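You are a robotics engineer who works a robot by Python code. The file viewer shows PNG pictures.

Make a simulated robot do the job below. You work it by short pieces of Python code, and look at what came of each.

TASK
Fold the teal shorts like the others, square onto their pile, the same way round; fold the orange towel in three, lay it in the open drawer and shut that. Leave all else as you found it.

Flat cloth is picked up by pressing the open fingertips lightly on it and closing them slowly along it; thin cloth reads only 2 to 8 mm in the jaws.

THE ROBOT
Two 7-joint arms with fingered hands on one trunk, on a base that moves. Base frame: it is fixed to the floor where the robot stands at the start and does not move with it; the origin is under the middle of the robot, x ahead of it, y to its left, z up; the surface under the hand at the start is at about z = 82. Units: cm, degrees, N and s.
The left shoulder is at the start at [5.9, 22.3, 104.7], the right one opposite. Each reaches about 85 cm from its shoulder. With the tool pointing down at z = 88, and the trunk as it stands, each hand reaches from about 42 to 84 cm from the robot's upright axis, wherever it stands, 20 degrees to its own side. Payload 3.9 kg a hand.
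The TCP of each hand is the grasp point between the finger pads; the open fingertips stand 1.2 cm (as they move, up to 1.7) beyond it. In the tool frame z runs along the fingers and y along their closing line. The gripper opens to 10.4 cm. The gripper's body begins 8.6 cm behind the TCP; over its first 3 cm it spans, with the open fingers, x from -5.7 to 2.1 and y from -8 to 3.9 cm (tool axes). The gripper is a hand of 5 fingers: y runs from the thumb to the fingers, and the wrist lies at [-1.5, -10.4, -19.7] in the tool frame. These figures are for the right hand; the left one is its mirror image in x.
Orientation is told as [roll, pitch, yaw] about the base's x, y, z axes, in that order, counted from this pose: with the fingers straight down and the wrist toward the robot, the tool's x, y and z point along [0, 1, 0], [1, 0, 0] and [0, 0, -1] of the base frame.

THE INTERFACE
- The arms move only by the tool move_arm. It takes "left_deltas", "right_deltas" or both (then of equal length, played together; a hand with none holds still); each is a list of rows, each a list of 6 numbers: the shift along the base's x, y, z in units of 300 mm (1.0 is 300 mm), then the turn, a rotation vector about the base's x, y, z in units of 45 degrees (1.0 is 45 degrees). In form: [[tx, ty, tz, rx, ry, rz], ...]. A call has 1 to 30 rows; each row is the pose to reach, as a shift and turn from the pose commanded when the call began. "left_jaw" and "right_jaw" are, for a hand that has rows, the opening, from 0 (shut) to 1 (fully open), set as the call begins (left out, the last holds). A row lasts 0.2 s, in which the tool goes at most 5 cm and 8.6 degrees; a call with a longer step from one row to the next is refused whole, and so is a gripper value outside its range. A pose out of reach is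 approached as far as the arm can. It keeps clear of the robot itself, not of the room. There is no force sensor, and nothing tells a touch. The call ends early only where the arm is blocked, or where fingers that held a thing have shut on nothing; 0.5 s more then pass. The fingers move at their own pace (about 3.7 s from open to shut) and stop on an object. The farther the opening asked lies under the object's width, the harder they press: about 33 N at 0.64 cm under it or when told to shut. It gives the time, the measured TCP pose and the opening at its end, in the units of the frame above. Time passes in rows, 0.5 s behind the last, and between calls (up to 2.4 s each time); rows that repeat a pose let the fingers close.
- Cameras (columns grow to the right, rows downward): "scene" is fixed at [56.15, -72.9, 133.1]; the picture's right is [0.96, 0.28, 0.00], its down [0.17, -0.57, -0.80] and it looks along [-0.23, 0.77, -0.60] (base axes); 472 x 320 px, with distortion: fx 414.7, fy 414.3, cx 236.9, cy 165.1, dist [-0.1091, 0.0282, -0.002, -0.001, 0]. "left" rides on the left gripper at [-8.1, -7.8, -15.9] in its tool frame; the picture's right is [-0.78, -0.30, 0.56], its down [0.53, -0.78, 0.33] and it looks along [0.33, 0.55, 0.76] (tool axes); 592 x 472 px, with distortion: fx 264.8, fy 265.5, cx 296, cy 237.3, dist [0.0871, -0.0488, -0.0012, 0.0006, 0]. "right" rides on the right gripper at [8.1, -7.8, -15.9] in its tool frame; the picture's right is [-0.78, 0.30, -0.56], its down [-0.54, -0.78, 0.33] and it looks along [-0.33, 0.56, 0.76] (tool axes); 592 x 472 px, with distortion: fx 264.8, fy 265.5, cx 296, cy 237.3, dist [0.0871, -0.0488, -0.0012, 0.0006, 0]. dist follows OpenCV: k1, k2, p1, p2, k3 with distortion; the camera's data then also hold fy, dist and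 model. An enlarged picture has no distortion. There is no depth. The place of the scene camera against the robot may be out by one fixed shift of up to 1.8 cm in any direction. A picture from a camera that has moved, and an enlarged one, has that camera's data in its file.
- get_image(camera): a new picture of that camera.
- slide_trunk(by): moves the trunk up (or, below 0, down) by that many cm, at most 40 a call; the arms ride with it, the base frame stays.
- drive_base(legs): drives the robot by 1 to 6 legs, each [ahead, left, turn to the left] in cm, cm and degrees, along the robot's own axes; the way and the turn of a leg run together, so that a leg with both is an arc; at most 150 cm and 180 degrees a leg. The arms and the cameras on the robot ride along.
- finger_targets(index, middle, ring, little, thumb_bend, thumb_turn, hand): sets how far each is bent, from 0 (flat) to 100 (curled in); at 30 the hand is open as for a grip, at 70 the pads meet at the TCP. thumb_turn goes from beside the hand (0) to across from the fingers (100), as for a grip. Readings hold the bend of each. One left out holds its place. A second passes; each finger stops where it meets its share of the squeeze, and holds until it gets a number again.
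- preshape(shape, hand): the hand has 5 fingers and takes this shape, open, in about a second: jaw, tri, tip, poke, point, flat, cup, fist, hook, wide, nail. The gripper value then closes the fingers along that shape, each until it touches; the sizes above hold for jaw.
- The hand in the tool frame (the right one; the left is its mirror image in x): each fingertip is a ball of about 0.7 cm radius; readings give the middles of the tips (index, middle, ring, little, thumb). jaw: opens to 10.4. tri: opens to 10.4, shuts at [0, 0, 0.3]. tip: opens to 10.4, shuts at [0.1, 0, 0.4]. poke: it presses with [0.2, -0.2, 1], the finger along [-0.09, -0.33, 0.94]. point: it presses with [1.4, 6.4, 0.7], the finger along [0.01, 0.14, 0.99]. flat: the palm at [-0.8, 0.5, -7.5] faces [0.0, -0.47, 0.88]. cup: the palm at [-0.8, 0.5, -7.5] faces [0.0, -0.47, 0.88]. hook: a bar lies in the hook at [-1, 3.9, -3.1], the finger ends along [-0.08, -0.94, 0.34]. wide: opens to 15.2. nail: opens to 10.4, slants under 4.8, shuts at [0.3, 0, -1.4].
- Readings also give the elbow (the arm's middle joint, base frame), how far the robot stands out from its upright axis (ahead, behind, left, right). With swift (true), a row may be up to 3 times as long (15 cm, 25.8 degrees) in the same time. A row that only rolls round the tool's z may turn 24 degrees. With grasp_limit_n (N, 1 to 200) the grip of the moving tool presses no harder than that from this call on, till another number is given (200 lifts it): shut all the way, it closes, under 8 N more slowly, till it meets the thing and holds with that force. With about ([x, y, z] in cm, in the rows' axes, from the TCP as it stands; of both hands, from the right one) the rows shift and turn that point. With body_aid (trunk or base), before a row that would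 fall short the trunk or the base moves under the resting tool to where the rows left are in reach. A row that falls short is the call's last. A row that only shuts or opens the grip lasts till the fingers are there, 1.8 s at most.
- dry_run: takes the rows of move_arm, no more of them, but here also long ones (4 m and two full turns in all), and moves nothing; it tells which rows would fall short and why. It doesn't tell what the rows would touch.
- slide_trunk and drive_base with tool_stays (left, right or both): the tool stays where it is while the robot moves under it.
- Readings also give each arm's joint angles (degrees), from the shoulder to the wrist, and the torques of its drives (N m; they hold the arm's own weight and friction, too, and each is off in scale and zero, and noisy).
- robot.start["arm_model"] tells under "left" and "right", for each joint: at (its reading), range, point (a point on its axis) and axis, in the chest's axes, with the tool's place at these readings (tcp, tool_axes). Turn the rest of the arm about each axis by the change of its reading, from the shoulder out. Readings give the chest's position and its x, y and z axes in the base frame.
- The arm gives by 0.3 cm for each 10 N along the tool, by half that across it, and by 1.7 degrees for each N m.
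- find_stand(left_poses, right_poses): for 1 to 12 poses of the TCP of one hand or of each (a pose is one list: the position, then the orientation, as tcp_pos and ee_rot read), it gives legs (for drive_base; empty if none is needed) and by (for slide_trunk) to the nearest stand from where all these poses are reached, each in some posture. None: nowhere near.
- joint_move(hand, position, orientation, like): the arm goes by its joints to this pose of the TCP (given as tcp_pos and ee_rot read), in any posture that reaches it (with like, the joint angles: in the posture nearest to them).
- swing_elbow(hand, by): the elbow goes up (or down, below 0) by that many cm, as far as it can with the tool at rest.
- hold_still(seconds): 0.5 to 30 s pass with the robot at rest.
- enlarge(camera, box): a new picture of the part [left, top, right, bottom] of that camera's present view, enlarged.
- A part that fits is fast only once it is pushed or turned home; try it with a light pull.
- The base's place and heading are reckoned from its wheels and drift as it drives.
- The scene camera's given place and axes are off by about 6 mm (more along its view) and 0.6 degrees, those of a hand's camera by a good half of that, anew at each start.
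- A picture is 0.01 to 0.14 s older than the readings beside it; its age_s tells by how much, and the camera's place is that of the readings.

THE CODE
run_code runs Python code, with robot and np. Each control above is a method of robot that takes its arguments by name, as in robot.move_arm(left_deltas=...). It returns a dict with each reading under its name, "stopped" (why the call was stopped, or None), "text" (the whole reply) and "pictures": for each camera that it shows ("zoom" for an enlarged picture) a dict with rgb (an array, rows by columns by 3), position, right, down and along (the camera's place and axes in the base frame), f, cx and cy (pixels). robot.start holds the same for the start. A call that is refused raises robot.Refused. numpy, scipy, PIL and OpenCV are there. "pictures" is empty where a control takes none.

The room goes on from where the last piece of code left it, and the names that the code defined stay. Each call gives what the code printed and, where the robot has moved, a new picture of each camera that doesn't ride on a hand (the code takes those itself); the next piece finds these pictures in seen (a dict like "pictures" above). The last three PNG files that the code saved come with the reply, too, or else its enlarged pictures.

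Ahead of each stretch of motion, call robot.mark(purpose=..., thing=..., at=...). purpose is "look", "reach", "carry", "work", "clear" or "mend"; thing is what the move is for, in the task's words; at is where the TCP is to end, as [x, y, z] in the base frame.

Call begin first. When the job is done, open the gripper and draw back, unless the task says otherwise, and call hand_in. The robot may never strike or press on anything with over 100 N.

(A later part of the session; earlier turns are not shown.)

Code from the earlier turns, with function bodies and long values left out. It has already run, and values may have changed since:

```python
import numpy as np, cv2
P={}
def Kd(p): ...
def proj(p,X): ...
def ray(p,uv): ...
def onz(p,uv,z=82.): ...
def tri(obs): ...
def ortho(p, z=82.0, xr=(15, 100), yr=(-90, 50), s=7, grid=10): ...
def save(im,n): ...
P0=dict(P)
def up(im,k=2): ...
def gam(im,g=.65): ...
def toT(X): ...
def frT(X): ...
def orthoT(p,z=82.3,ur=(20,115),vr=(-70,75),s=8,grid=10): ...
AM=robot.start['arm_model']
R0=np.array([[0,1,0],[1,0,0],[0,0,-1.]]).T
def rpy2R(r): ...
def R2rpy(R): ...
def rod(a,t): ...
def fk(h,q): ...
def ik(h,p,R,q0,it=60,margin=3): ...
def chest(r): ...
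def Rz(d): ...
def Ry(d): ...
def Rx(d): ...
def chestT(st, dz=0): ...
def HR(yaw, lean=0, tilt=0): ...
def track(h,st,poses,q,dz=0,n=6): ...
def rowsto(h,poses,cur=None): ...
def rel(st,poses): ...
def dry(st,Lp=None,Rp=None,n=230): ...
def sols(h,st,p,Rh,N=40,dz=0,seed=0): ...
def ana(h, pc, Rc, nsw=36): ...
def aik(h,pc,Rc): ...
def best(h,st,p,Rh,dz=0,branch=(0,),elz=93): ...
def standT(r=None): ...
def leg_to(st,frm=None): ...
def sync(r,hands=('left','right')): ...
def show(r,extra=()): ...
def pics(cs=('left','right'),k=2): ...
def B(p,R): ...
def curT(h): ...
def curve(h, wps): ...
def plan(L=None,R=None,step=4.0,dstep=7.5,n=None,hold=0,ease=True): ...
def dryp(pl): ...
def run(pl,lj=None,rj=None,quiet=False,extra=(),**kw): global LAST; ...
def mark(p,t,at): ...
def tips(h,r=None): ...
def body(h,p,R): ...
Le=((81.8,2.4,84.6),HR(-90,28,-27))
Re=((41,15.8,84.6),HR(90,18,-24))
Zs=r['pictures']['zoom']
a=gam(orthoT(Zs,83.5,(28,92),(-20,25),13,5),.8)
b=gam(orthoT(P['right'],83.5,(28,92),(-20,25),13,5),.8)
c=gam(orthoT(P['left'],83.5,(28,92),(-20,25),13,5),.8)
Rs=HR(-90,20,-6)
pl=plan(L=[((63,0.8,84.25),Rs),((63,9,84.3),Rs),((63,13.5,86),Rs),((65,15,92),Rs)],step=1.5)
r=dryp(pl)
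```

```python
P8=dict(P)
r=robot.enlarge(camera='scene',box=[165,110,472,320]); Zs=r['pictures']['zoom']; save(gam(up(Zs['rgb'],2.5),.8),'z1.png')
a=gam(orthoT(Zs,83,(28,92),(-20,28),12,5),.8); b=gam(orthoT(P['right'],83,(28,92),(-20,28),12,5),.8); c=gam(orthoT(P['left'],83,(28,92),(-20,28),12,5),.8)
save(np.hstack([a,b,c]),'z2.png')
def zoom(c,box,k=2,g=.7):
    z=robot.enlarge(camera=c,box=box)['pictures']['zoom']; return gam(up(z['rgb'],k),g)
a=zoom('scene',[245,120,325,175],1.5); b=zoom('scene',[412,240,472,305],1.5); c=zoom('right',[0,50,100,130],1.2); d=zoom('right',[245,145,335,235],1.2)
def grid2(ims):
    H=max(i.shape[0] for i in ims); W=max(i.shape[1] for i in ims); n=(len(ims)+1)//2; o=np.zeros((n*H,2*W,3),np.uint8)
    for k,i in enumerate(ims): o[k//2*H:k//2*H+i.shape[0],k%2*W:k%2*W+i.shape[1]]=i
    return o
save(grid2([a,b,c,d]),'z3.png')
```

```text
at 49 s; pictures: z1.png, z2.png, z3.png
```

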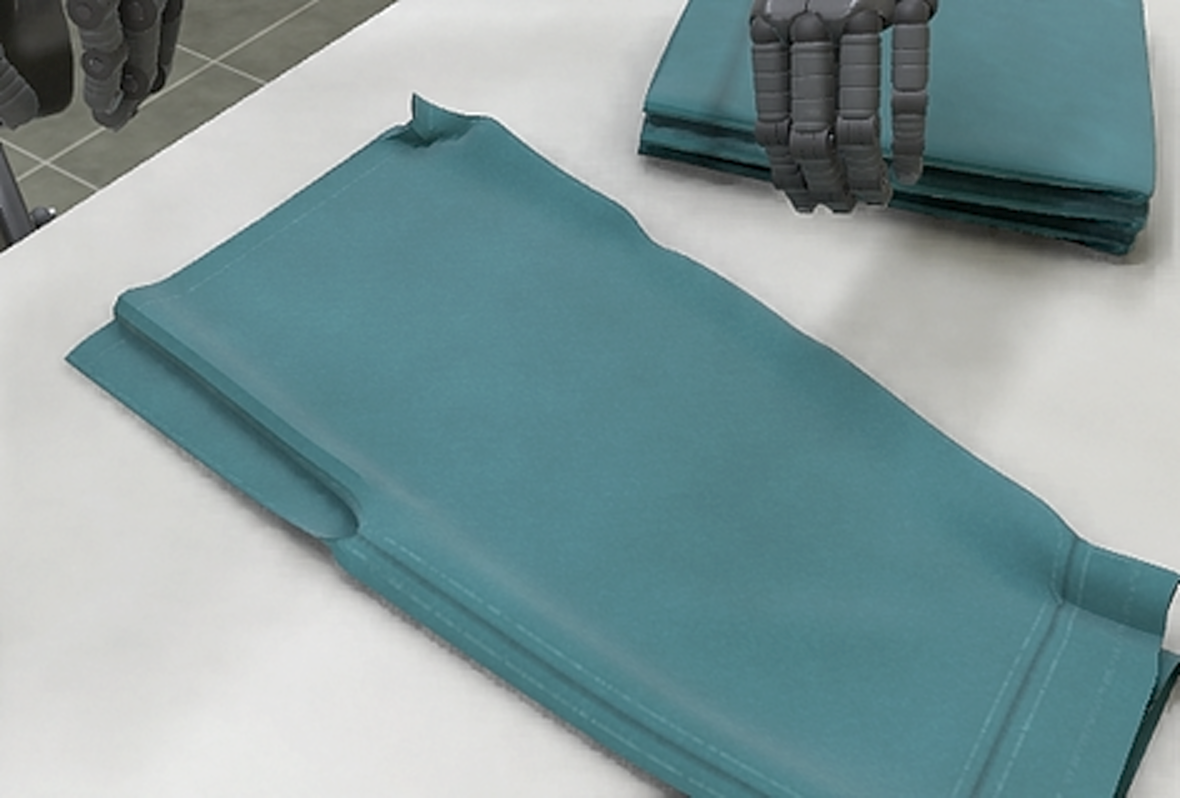

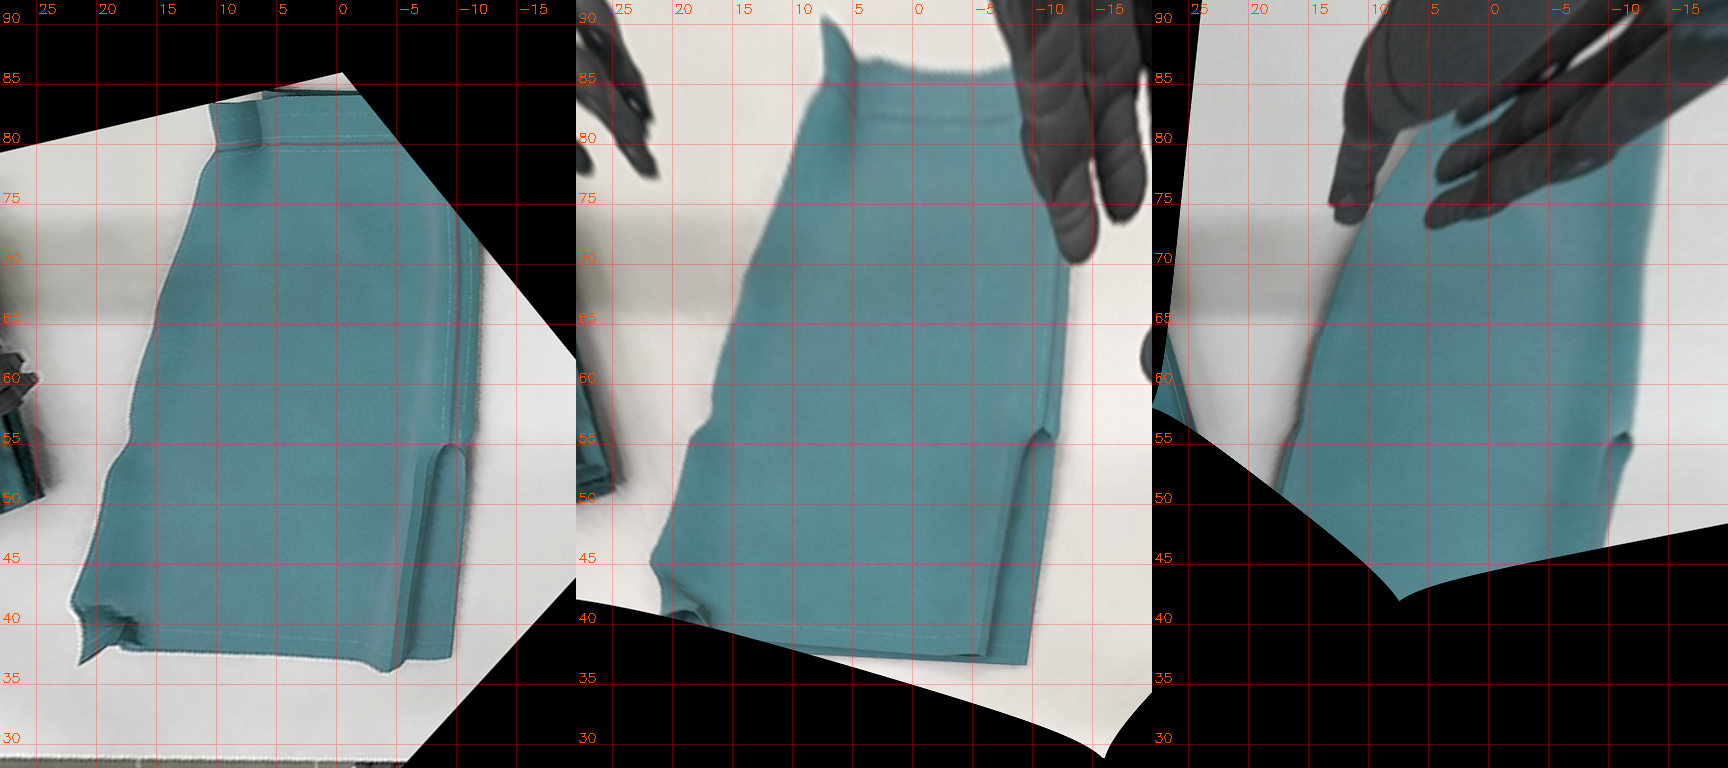

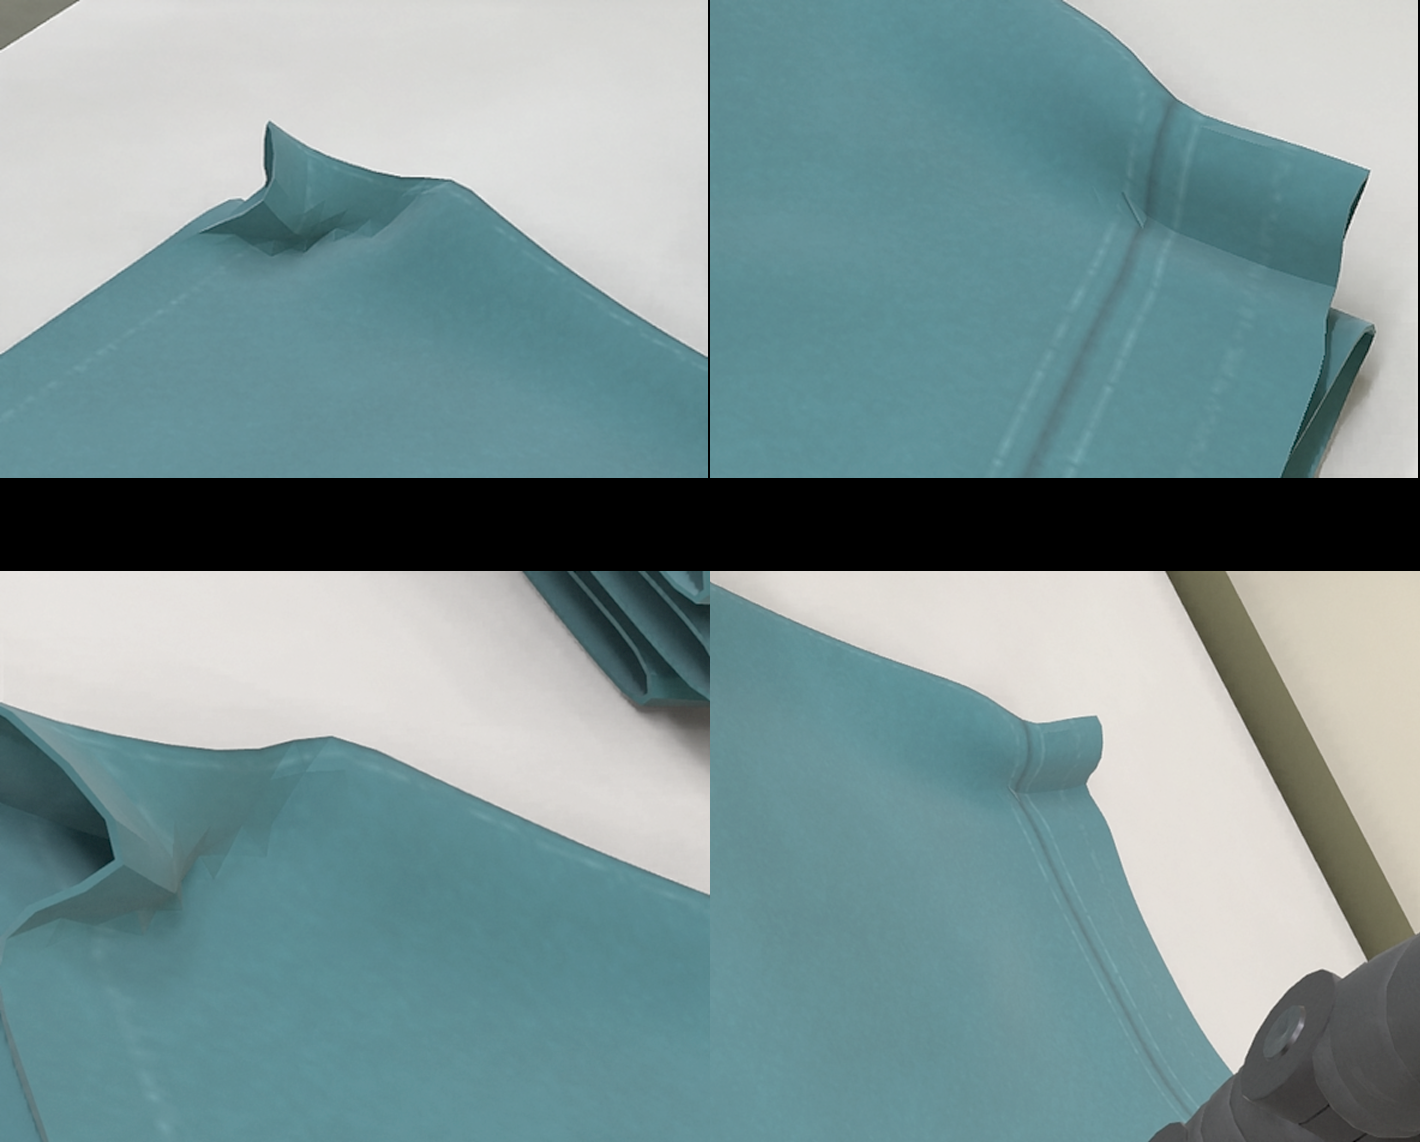

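```python
def inrob(p,st):
    q=dict(p); M=Rz(-st[2]); q['position']=M@(toT(p['position'])-[st[0],st[1],0])
    for k in('right','down','along'): q[k]=M@toT(p[k])
    return q
sc=P0['scene']
for a,b in [((30,63),(100,46)),((55,103),(118,86)),((125,160),(181,137))][:2]:
    print(tri([(inrob(sc,(-0.3,-4.7,-22.1)),a),(inrob(sc,(3.3,8,-22.2)),b)]))
print(onz(inrob(sc,(3.3,8,-22.2)),[(181,137),(90,166),(193,95),(78,120)],82).round(1))
def HW(h,pitch,yaw=15,tilt=12,hd=0):
    s=1 if h=='right' else -1
    return Rz(hd)@Ry(-pitch)@Rx(s*tilt)@Rz(s*yaw)@R0
hd=-3
for pitch in (3,45):
    print(body('left',(82.7,2.5,83.3),HW('left',pitch,hd=hd)),body('right',(82,-10.5,83.3),HW('right',pitch,hd=hd)))
def both(st,u,z,pitch,vs=(2.5,-10.5),**k):
    return [tuple(np.round(best(h,st,(u,v,z),HW(h,pitch,hd=hd,**k),elz=90)[:2],0).tolist()) for h,v in zip(('left','right'),vs)]
for u0 in (5,6,7,8): print(u0,both((u0,-1,hd),82.7,83.3,3),both((u0,-1,hd),60,105,25),both((u0,-1,hd),56.5,108,30))
for u0 in (-14,-17,-20,-23): print(u0,both((u0,0,hd),60,105,25),both((u0,0,hd),56.5,108,30),both((u0,0,hd),32,85.5,30,vs=(5.5,-7.5)),both((u0,0,hd),32,85.5,45,vs=(5.5,-7.5)),both((u0,0,hd),56,83.5,5,vs=(12.5,-8.5),yaw=5,tilt=5))
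```

```text
(array([ 11.81132541,  -7.05014672, 104.9202383 ]), [0.03, 0.03])
(array([10.16468223, -4.65142222, 95.32207338]), [0.08, 0.08])
[[ 15.3   6.4  82. ]
 [ 16.4 -14.6  82. ]
 [ -2.6  17.3  82. ]
 [ -4.3 -13.   82. ]]
{'cam': [72.1, 0.7, 99.5], 'wrist': [72.5, 11.2, 101.2], 'thumbbase': [74.8, 6.8, 91.3], 'knuck': [87.1, 6.0, 91.9]} {'cam': [71.6, -7.6, 99.5], 'wrist': [71.0, -18.1, 101.2], 'thumbbase': [73.7, -14.0, 91.3], 'knuck': [86.0, -14.4, 91.9]}
{'cam': [63.9, 1.1, 88.3], 'wrist': [63.3, 11.7, 89.5], 'thumbbase': [71.5, 7.0, 83.8], 'knuck': [80.2, 6.3, 92.5]} {'cam': [63.5, -7.2, 88.3], 'wrist': [61.8, -17.6, 89.5], 'thumbbase': [70.4, -13.8, 83.8], 'knuck': [79.1, -14.0, 92.5]}
5 [(33.0, 61.0), (25.0, 62.0)] [(25.0, 36.0), (26.0, 36.0)] [(18.0, 32.0), (19.0, 33.0)]
6 [(36.0, 60.0), (32.0, 61.0)] [(23.0, 35.0), (24.0, 35.0)] [(16.0, 31.0), (17.0, 32.0)]
7 [(39.0, 59.0), (35.0, 60.0)] [(21.0, 34.0), (22.0, 34.0)] [(15.0, 31.0), (15.0, 31.0)]
8 [(41.0, 58.0), (38.0, 59.0)] [(20.0, 33.0), (20.0, 33.0)] [(13.0, 30.0), (13.0, 30.0)]
-14 [(49.0, 53.0), (49.0, 54.0)] [(54.0, 50.0), (54.0, 50.0)] [(2.0, 24.0), (5.0, 26.0)] [(2.0, 25.0), (5.0, 26.0)] [(58.0, 52.0), (42.0, 54.0)]
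-17 [(44.0, 56.0), (43.0, 57.0)] [(50.0, 52.0), (50.0, 53.0)] [(7.0, 27.0), (10.0, 29.0)] [(7.0, 27.0), (10.0, 28.0)] [(53.0, 55.0), (37.0, 57.0)]
-20 [(39.0, 59.0), (37.0, 60.0)] [(46.0, 55.0), (46.0, 56.0)] [(13.0, 30.0), (16.0, 31.0)] [(12.0, 30.0), (15.0, 31.0)] [(48.0, 58.0), (31.0, 60.0)]
-23 [(26.0, 62.0), (17.0, 63.0)] [(41.0, 58.0), (40.0, 59.0)] [(19.0, 33.0), (22.0, 34.0)] [(18.0, 32.0), (21.0, 34.0)] [(39.0, 60.0), (11.0, 63.0)]
at 49 s; pictures: none, as the robot has not moved
```

```python
mark('reach','teal shorts',(82.5,-4,83.3))
LAST=robot.drive_base(legs=[leg_to((7,-1.5,-3))]); sync(LAST); show(LAST)
hd=-3
pl=plan(L=[((76,10,93),HR(-45,10,-10)),((82.5,2.5,88.5),HW('left',3,hd=hd))],R=[((66,-12,98),HR(28,8,8)),((82,-10.5,88.5),HW('right',3,hd=hd))]); r=dryp(pl)
if 'every row' in r['text']: run(pl,lj=.42,rj=.42)
pics()
```

```text
t 51.1 stopped None stand [ 7.3 -1.6 -1.8] chest [7.93, -5.02, 105.4] out [59.0, 42.0, 60.0, 51.0]
  left T [61.89 27.4  92.01] rot [20.2, -6.1, -91.8] w 2.6 q [90.9, 73.4, -69.8, 103.7, 103.4, -56.4, -45.8] elb [ 26.  51. 104.]
  right T [ 52.84  -7.22 102.98] rot [-8.8, -12.2, 34.5] w 2.78 q [119.2, 45.0, -81.9, 119.4, 88.1, -57.8, 21.3] elb [ 34. -47. 113.]
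13 rows; every row is in reach
t 55.1 stopped None stand [ 7.3 -1.7 -1.8] chest [8.06, -5.17, 105.48] out [82.0, 42.0, 37.0, 36.0]
  left T [82.48  2.49 88.49] rot [-10.7, -5.9, -40.4] w 4.29 q [98.0, 16.4, -81.3, 49.7, 78.9, -51.1, 21.6] elb [ 46.  27. 104.]
  right T [ 82.03 -10.41  88.5 ] rot [10.8, -6.1, -10.9] w 4.29 q [100.4, 16.2, -87.2, 50.5, 81.0, -48.8, 26.2] elb [ 44. -32. 105.]
  err left [-0.02 -0.01 -0.01]
  err right [0.03 0.09 0.  ]
at 55 s; pictures: scene, left.png, right.png
```

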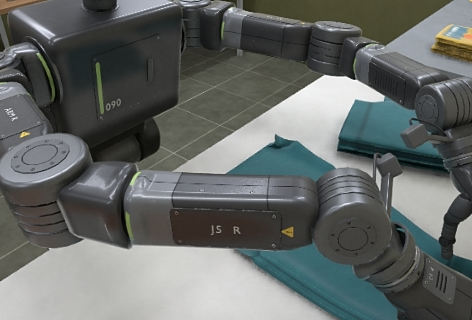

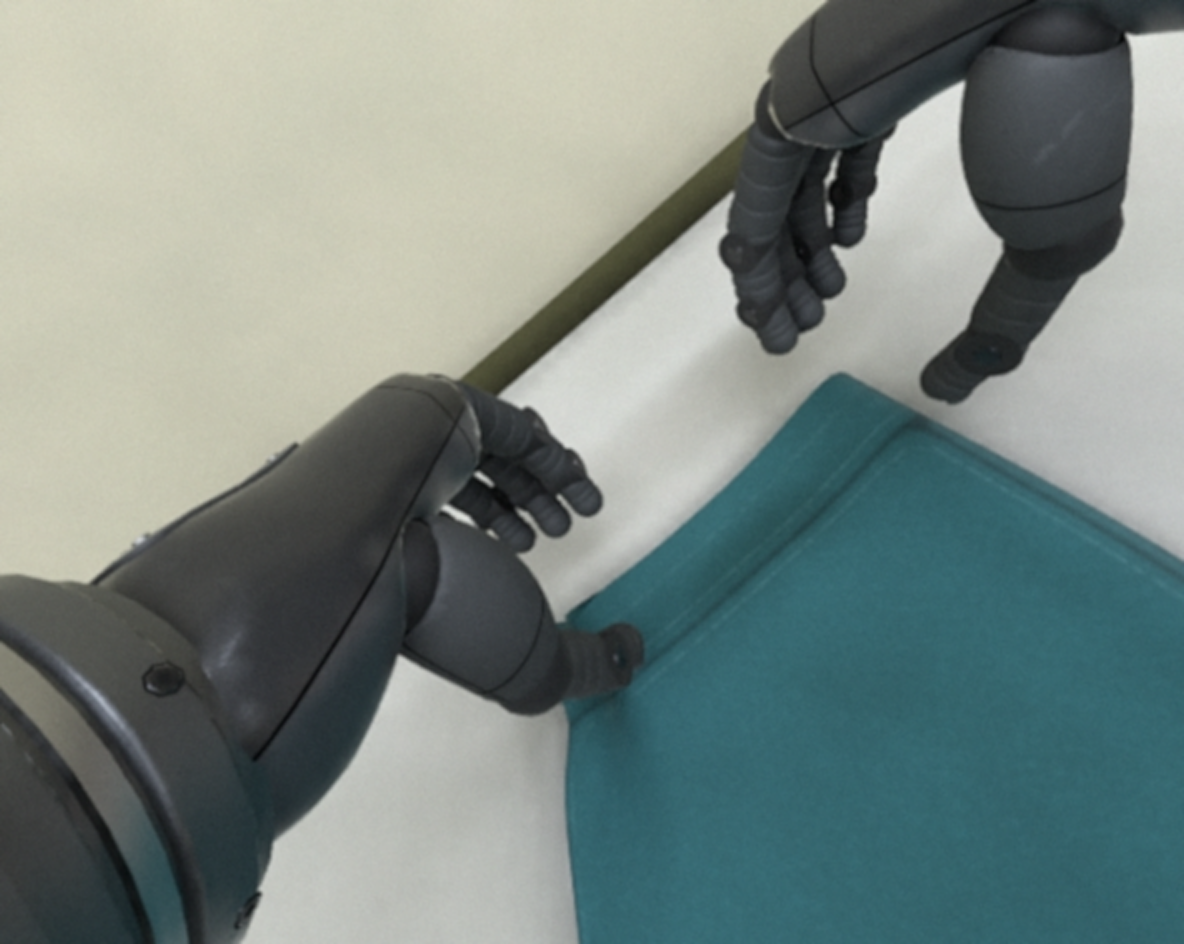

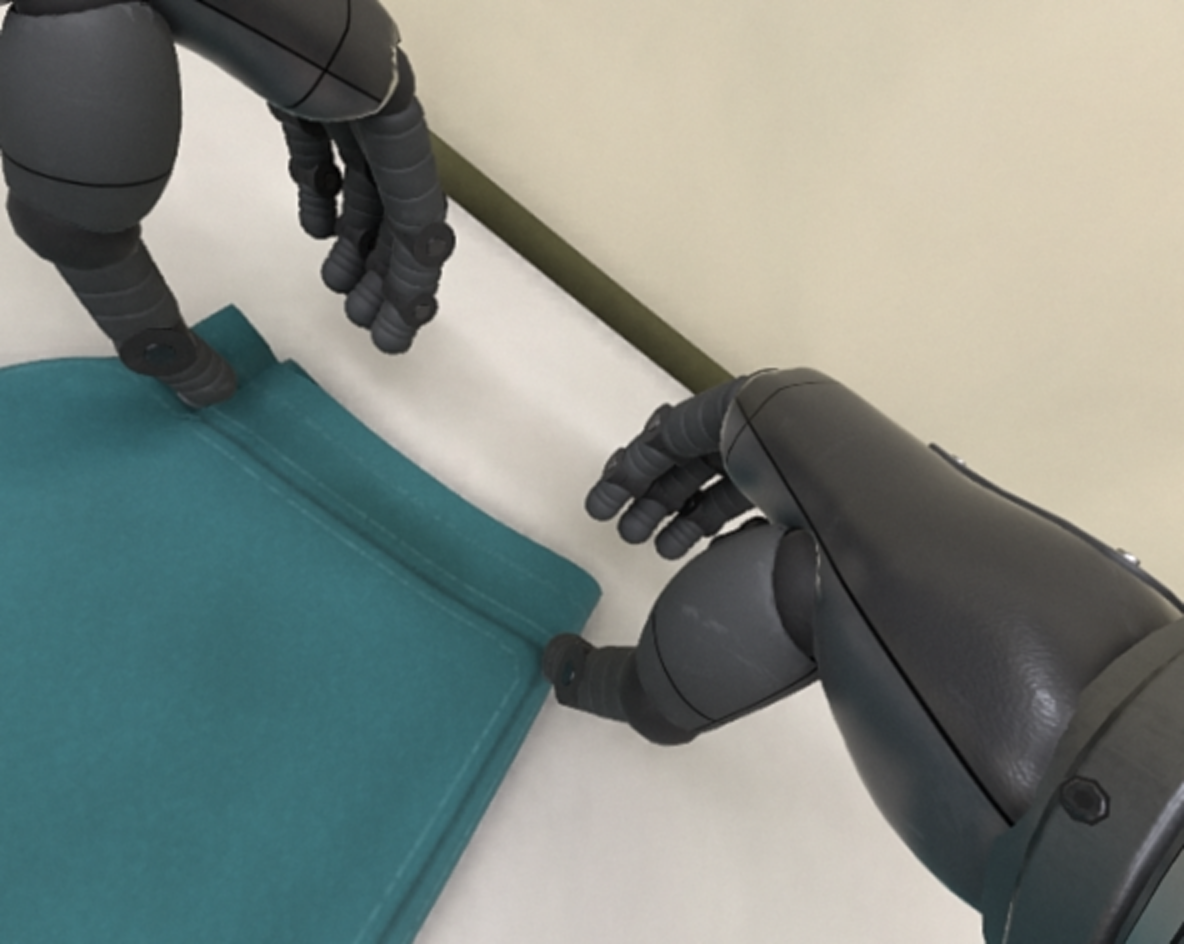

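```python
P9=dict(P)
def T2(a,b,pa='left',pb='right',PP=None):
    PP=PP or P
    X,e=tri([(PP[pa],np.array(a)/2-.25),(PP[pb],np.array(b)/2-.25)]); return toT(X).round(1).tolist(),e
print('junction',T2((914,422),(540,647)),'end',T2((840,374),(597,588)))
a=gam(orthoT(P['left'],83,(65,95),(-20,15),22,5),.8); b=gam(orthoT(P['right'],83,(65,95),(-20,15),22,5),.8)
save(np.hstack([a,b]),'z2.png')
for h in AM: print(h,tips(h).round(2).tolist())
```

```text
junction ([81.1, -11.2, 83.3], [0.04, 0.04]) end ([86.2, -12.5, 81.7], [0.07, 0.07])
left [[85.05, 1.05, 88.54], [85.58, 2.58, 88.13], [86.09, 4.1, 88.23], [86.74, 5.71, 89.14], [79.65, 3.31, 87.89]]
right [[84.76, -9.2, 88.5], [85.15, -10.76, 88.2], [85.43, -12.47, 88.2], [86.0, -14.1, 89.2], [79.19, -10.89, 87.89]]
at 55 s; pictures: z2.png
```

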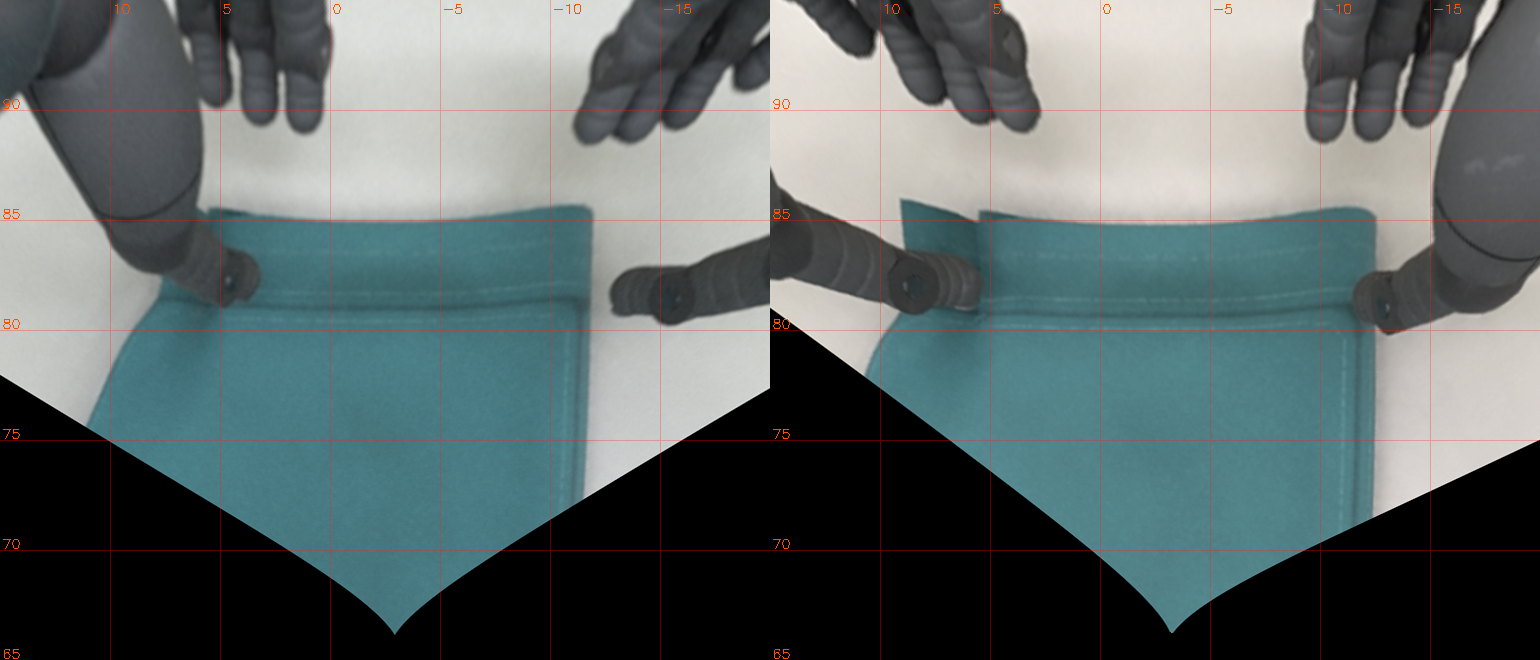

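```python
hd=-1.5
GL=((83.2,2.7,83.25),HW('left',-1.5,hd=hd)); GR=((83.0,-8.8,83.25),HW('right',-1.5,hd=hd))
pl=plan(L=[GL],R=[GR],step=1.8); r=dryp(pl)
if 'every row' in r['text']:
    run(pl,extra=('bend',))
    for h in AM: print(h,tips(h).round(2).tolist())
    pics()
```

```text
6 rows; every row is in reach
t 56.8 stopped None stand [ 7.3 -1.7 -1.8] chest [7.91, -5.11, 105.51] out [83.0, 42.0, 34.0, 31.0]
  left T [83.14  2.66 83.6 ] rot [-12.1, -1.6, -39.0] w 4.32 q [94.1, 10.8, -79.2, 37.4, 81.6, -51.2, 14.7] elb [ 46.  24. 102.]
      bend [53.0, 53.0, 53.0, 53.0, 54.0, 100.0]
  right T [82.95 -8.78 83.63] rot [12.1, -1.7, -9.6] w 4.34 q [95.6, 6.6, -83.3, 32.6, 86.3, -49.7, 13.1] elb [ 45. -27. 103.]
      bend [53.0, 53.0, 53.0, 53.0, 53.0, 100.0]
  err left [-0.06 -0.04  0.35]
  err right [-0.05  0.02  0.38]
left [[85.74, 1.27, 83.45], [86.21, 2.82, 82.99], [86.69, 4.35, 83.06], [87.37, 5.98, 83.91], [80.26, 3.42, 83.23]]
right [[85.64, -7.5, 83.42], [86.04, -9.05, 83.08], [86.37, -10.75, 83.04], [87.06, -12.38, 83.99], [80.12, -9.45, 83.18]]
at 57 s; pictures: scene, left.png, right.png
```

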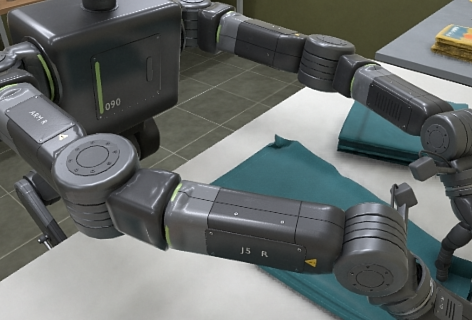

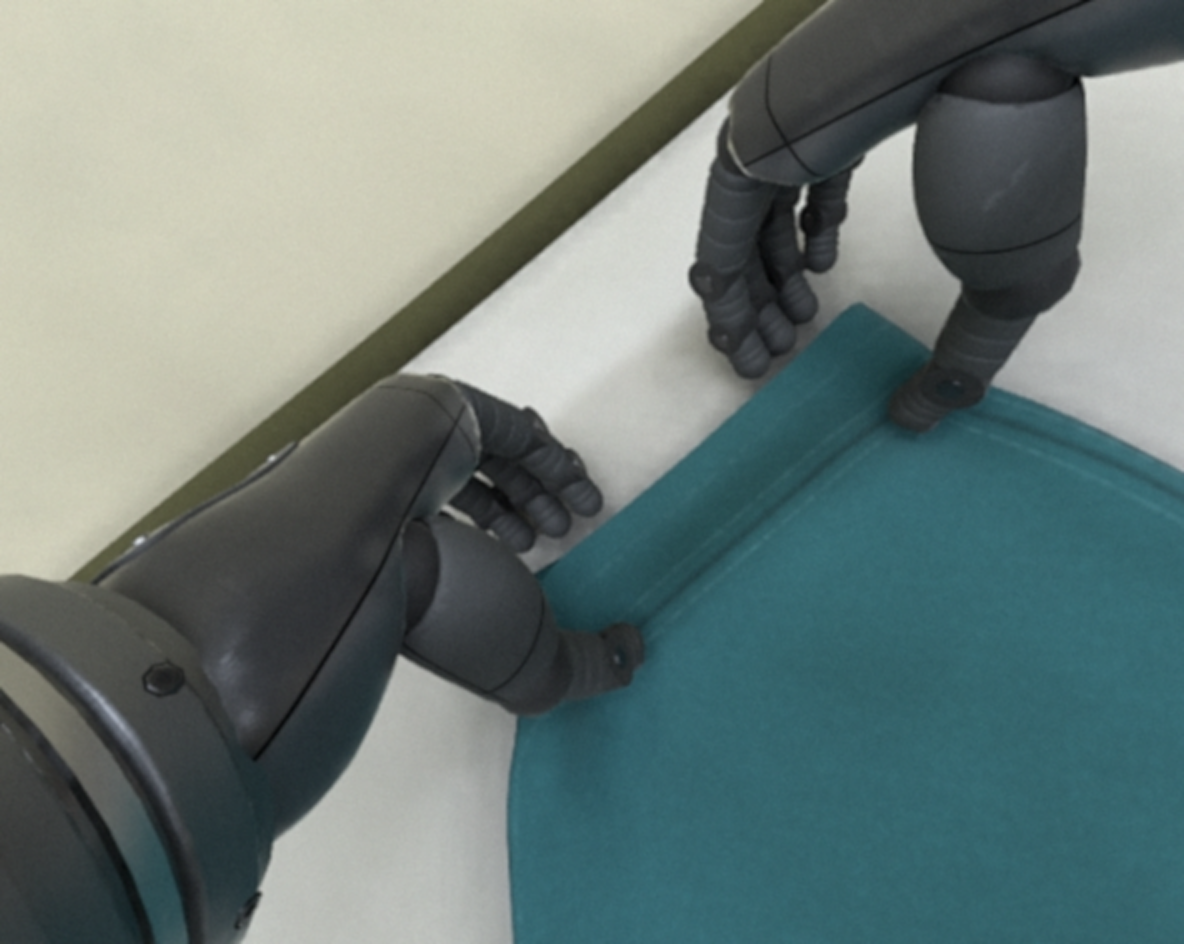

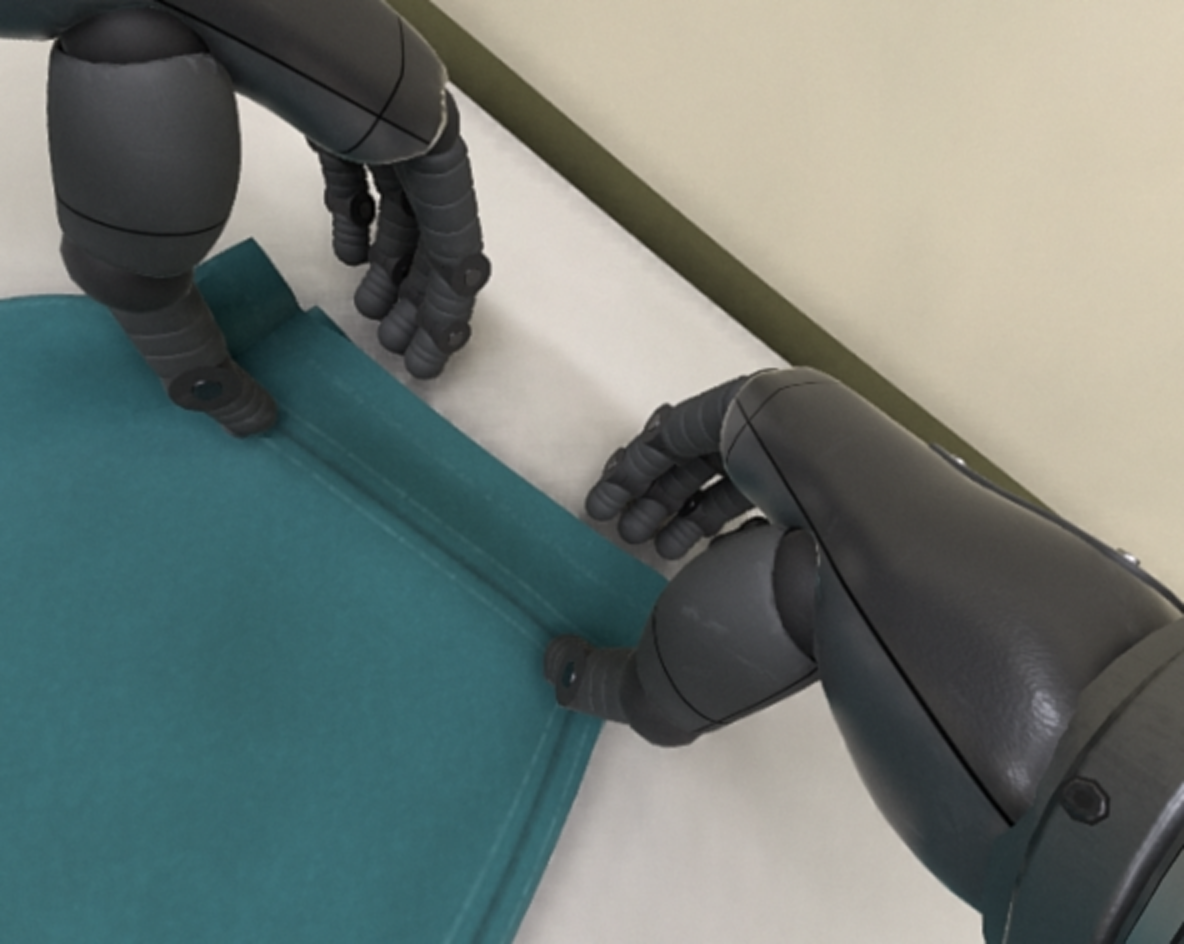

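```python
mark('work','teal shorts',(83,-3,83.3))
GL=((83.1,2.7,83.25),HW('left',-4,hd=hd)); GR=((82.9,-8.8,83.25),HW('right',-4,hd=hd))
pl=plan(L=[GL],R=[GR],n=2,hold=7); r=dryp(pl)
run(pl,lj=0,rj=0,extra=('bend','fingertips'))
pics()
```

```text
9 rows; every row is in reach
t 59.1 stopped None stand [ 7.3 -1.7 -1.8] chest [7.95, -5.11, 105.49] out [81.0, 42.0, 32.0, 29.0]
  left T [83.07  2.52 83.58] rot [-12.7, 0.5, -39.1] w 0.0 q [94.6, 8.5, -78.1, 32.7, 83.4, -53.5, 11.7] elb [ 46.  22. 102.]
      bend [71.0, 71.0, 71.0, 72.0, 62.0, 100.0]
      fingertips [[-0.72, 0.03, 0.26], [1.22, 0.17, 0.31], [2.85, -0.05, 0.09], [4.29, 0.18, -1.14], [-0.19, -1.63, 0.2]]
  right T [82.92 -8.57 83.57] rot [12.7, 0.8, -9.4] w 0.39 q [96.1, 2.9, -81.5, 24.9, 88.7, -52.7, 8.1] elb [ 45. -25. 103.]
      bend [71.0, 72.0, 71.0, 72.0, 59.0, 100.0]
      fingertips [[0.61, 0.18, 0.44], [-1.01, -0.03, 0.39], [-2.78, -0.03, 0.03], [-4.3, 0.11, -1.3], [0.04, -2.18, 0.26]]
  err left [-0.03 -0.18  0.33]
  err right [0.02 0.23 0.32]
at 60 s; pictures: scene, left.png, right.png
```

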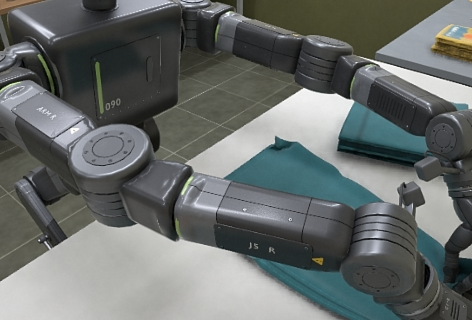

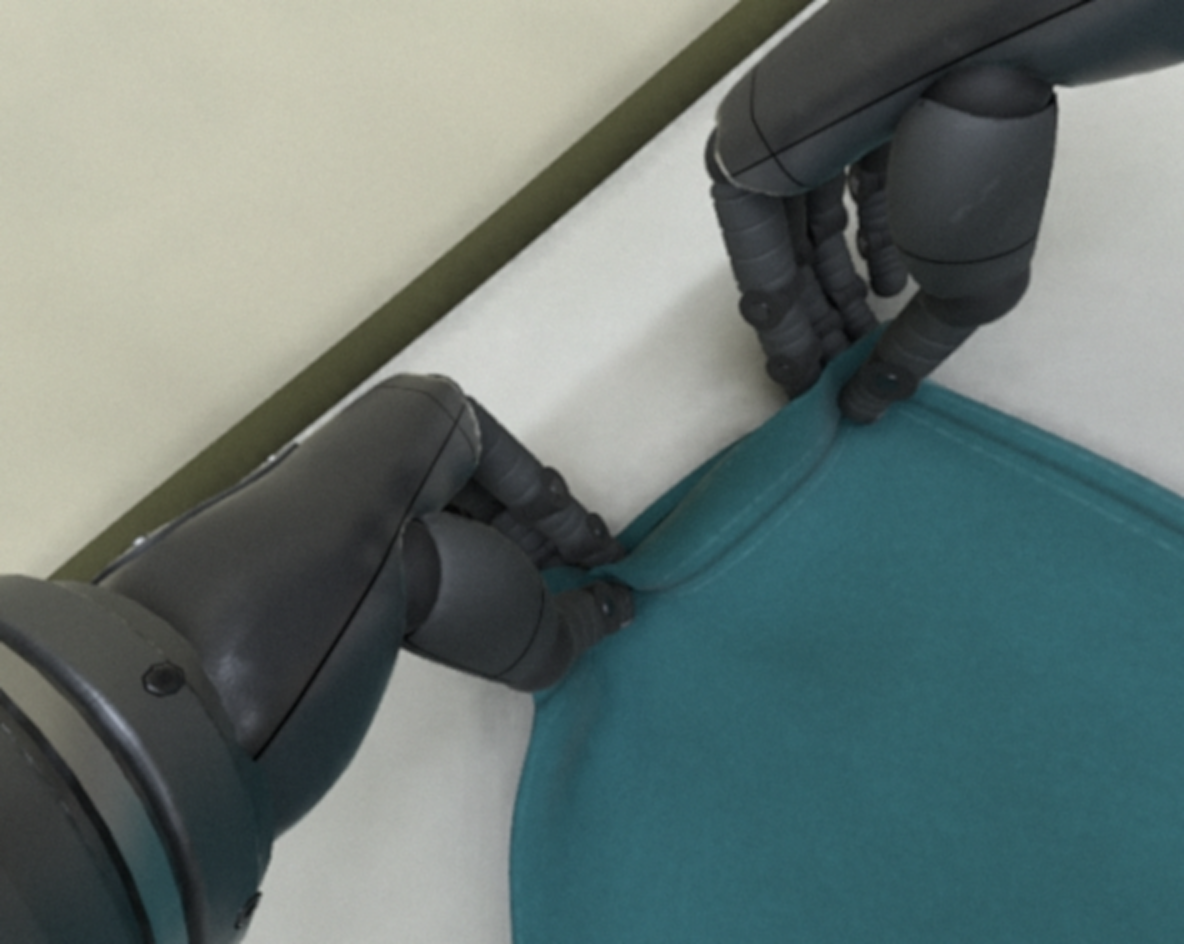

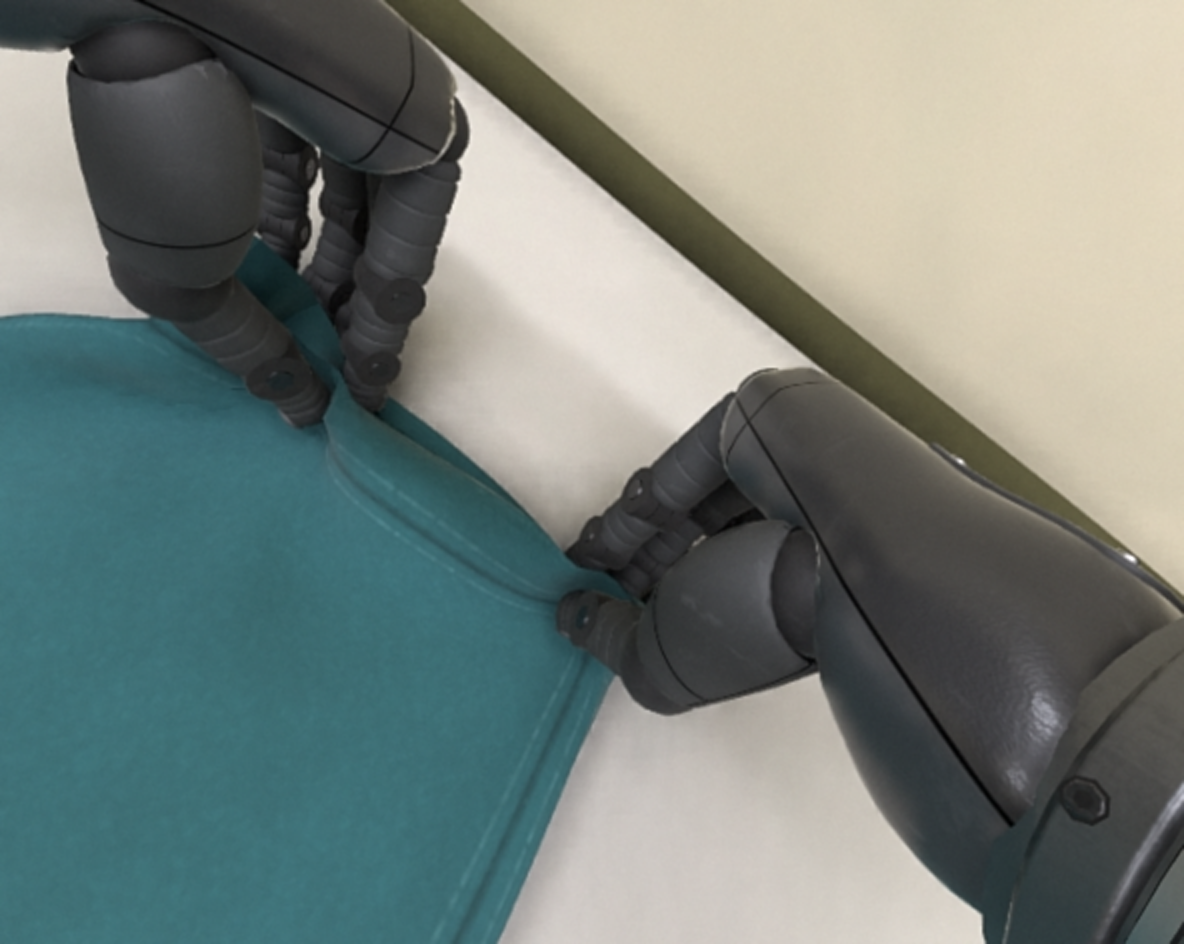

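```python
mark('work','teal shorts',(76,-3,92))
pl=plan(L=[((81.5,2.7,86.5),HW('left',-2,hd=hd)),((76,2.9,92),HW('left',4,hd=hd))],R=[((81.3,-8.8,86.5),HW('right',-2,hd=hd)),((75.8,-8.7,92),HW('right',4,hd=hd))],step=2)
run(pl,extra=('bend',))
pics()
```

```text
t 61.6 stopped None stand [ 7.3 -1.7 -1.8] chest [8.0, -5.14, 105.44] out [73.0, 42.0, 43.0, 41.0]
  left T [75.92  2.82 92.03] rot [-10.5, -7.1, -39.0] w 0.0 q [102.5, 28.0, -85.0, 76.1, 71.8, -55.1, 41.9] elb [ 44.  33. 106.]
      bend [70.0, 71.0, 71.0, 72.0, 64.0, 100.0]
  right T [75.71 -8.64 92.03] rot [10.5, -7.0, -9.7] w 0.0 q [105.7, 25.0, -90.4, 74.0, 74.7, -52.2, 43.3] elb [ 42. -37. 108.]
      bend [70.0, 71.0, 71.0, 72.0, 65.0, 100.0]
  err left [-0.08 -0.08  0.03]
  err right [-0.09  0.06  0.03]
at 62 s; pictures: scene, left.png, right.png
```

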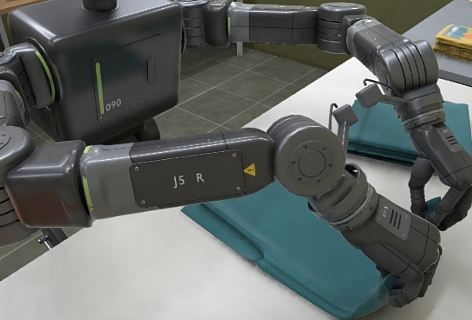

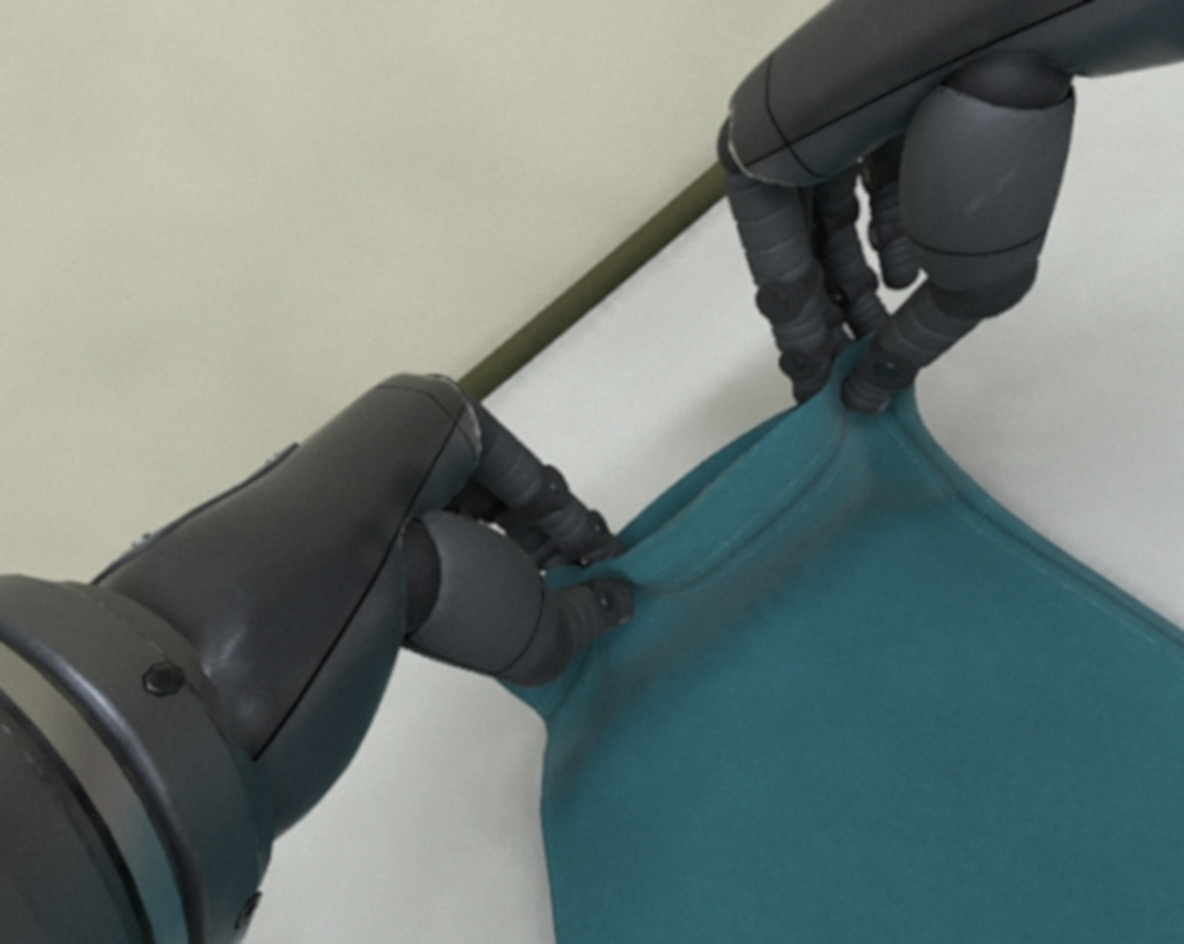

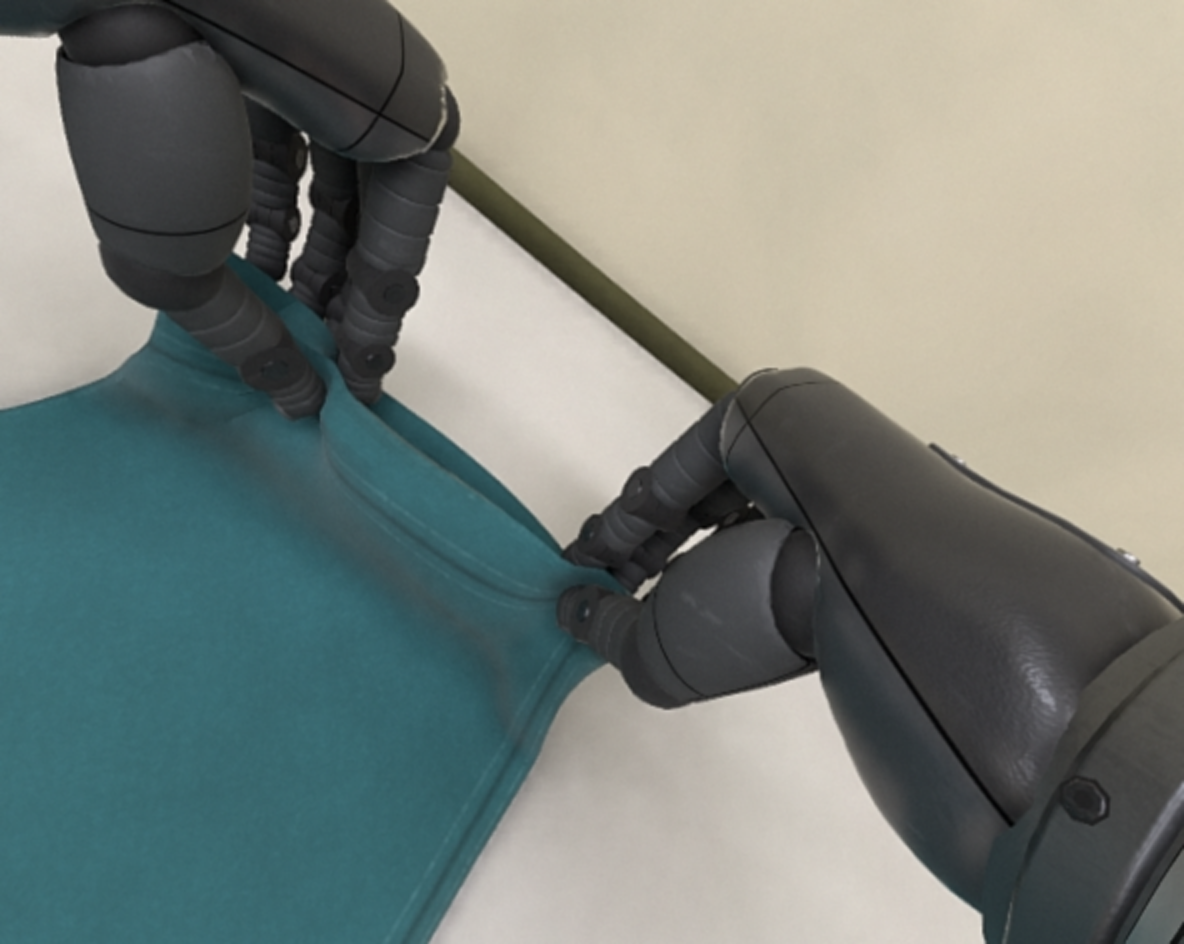

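```python
mark('work','teal shorts',(60,-2.5,105))
pl=plan(L=[((60,3.4,105),HW('left',22,hd=hd))],R=[((59.8,-8.2,105),HW('right',22,hd=hd))],step=2.5); r=dryp(pl)
run(pl)
pics()
```

```text
11 rows; every row is in reach
t 64.3 stopped None stand [ 7.3 -1.7 -1.8] chest [7.9, -5.08, 105.46] out [56.0, 42.0, 50.0, 49.0]
  left T [ 59.95   3.41 105.01] rot [-5.3, -24.4, -40.2] w 0.0 q [115.2, 43.8, -79.7, 121.6, 56.5, -70.9, 70.2] elb [ 39.  41. 112.]
  right T [ 59.73  -8.09 105.01] rot [5.2, -24.3, -8.0] w 0.0 q [120.4, 40.7, -86.1, 119.9, 57.1, -67.4, 73.4] elb [ 36. -45. 114.]
  err left [-0.05  0.01  0.01]
  err right [-0.07  0.11  0.01]
at 65 s; pictures: scene, left.png, right.png
```

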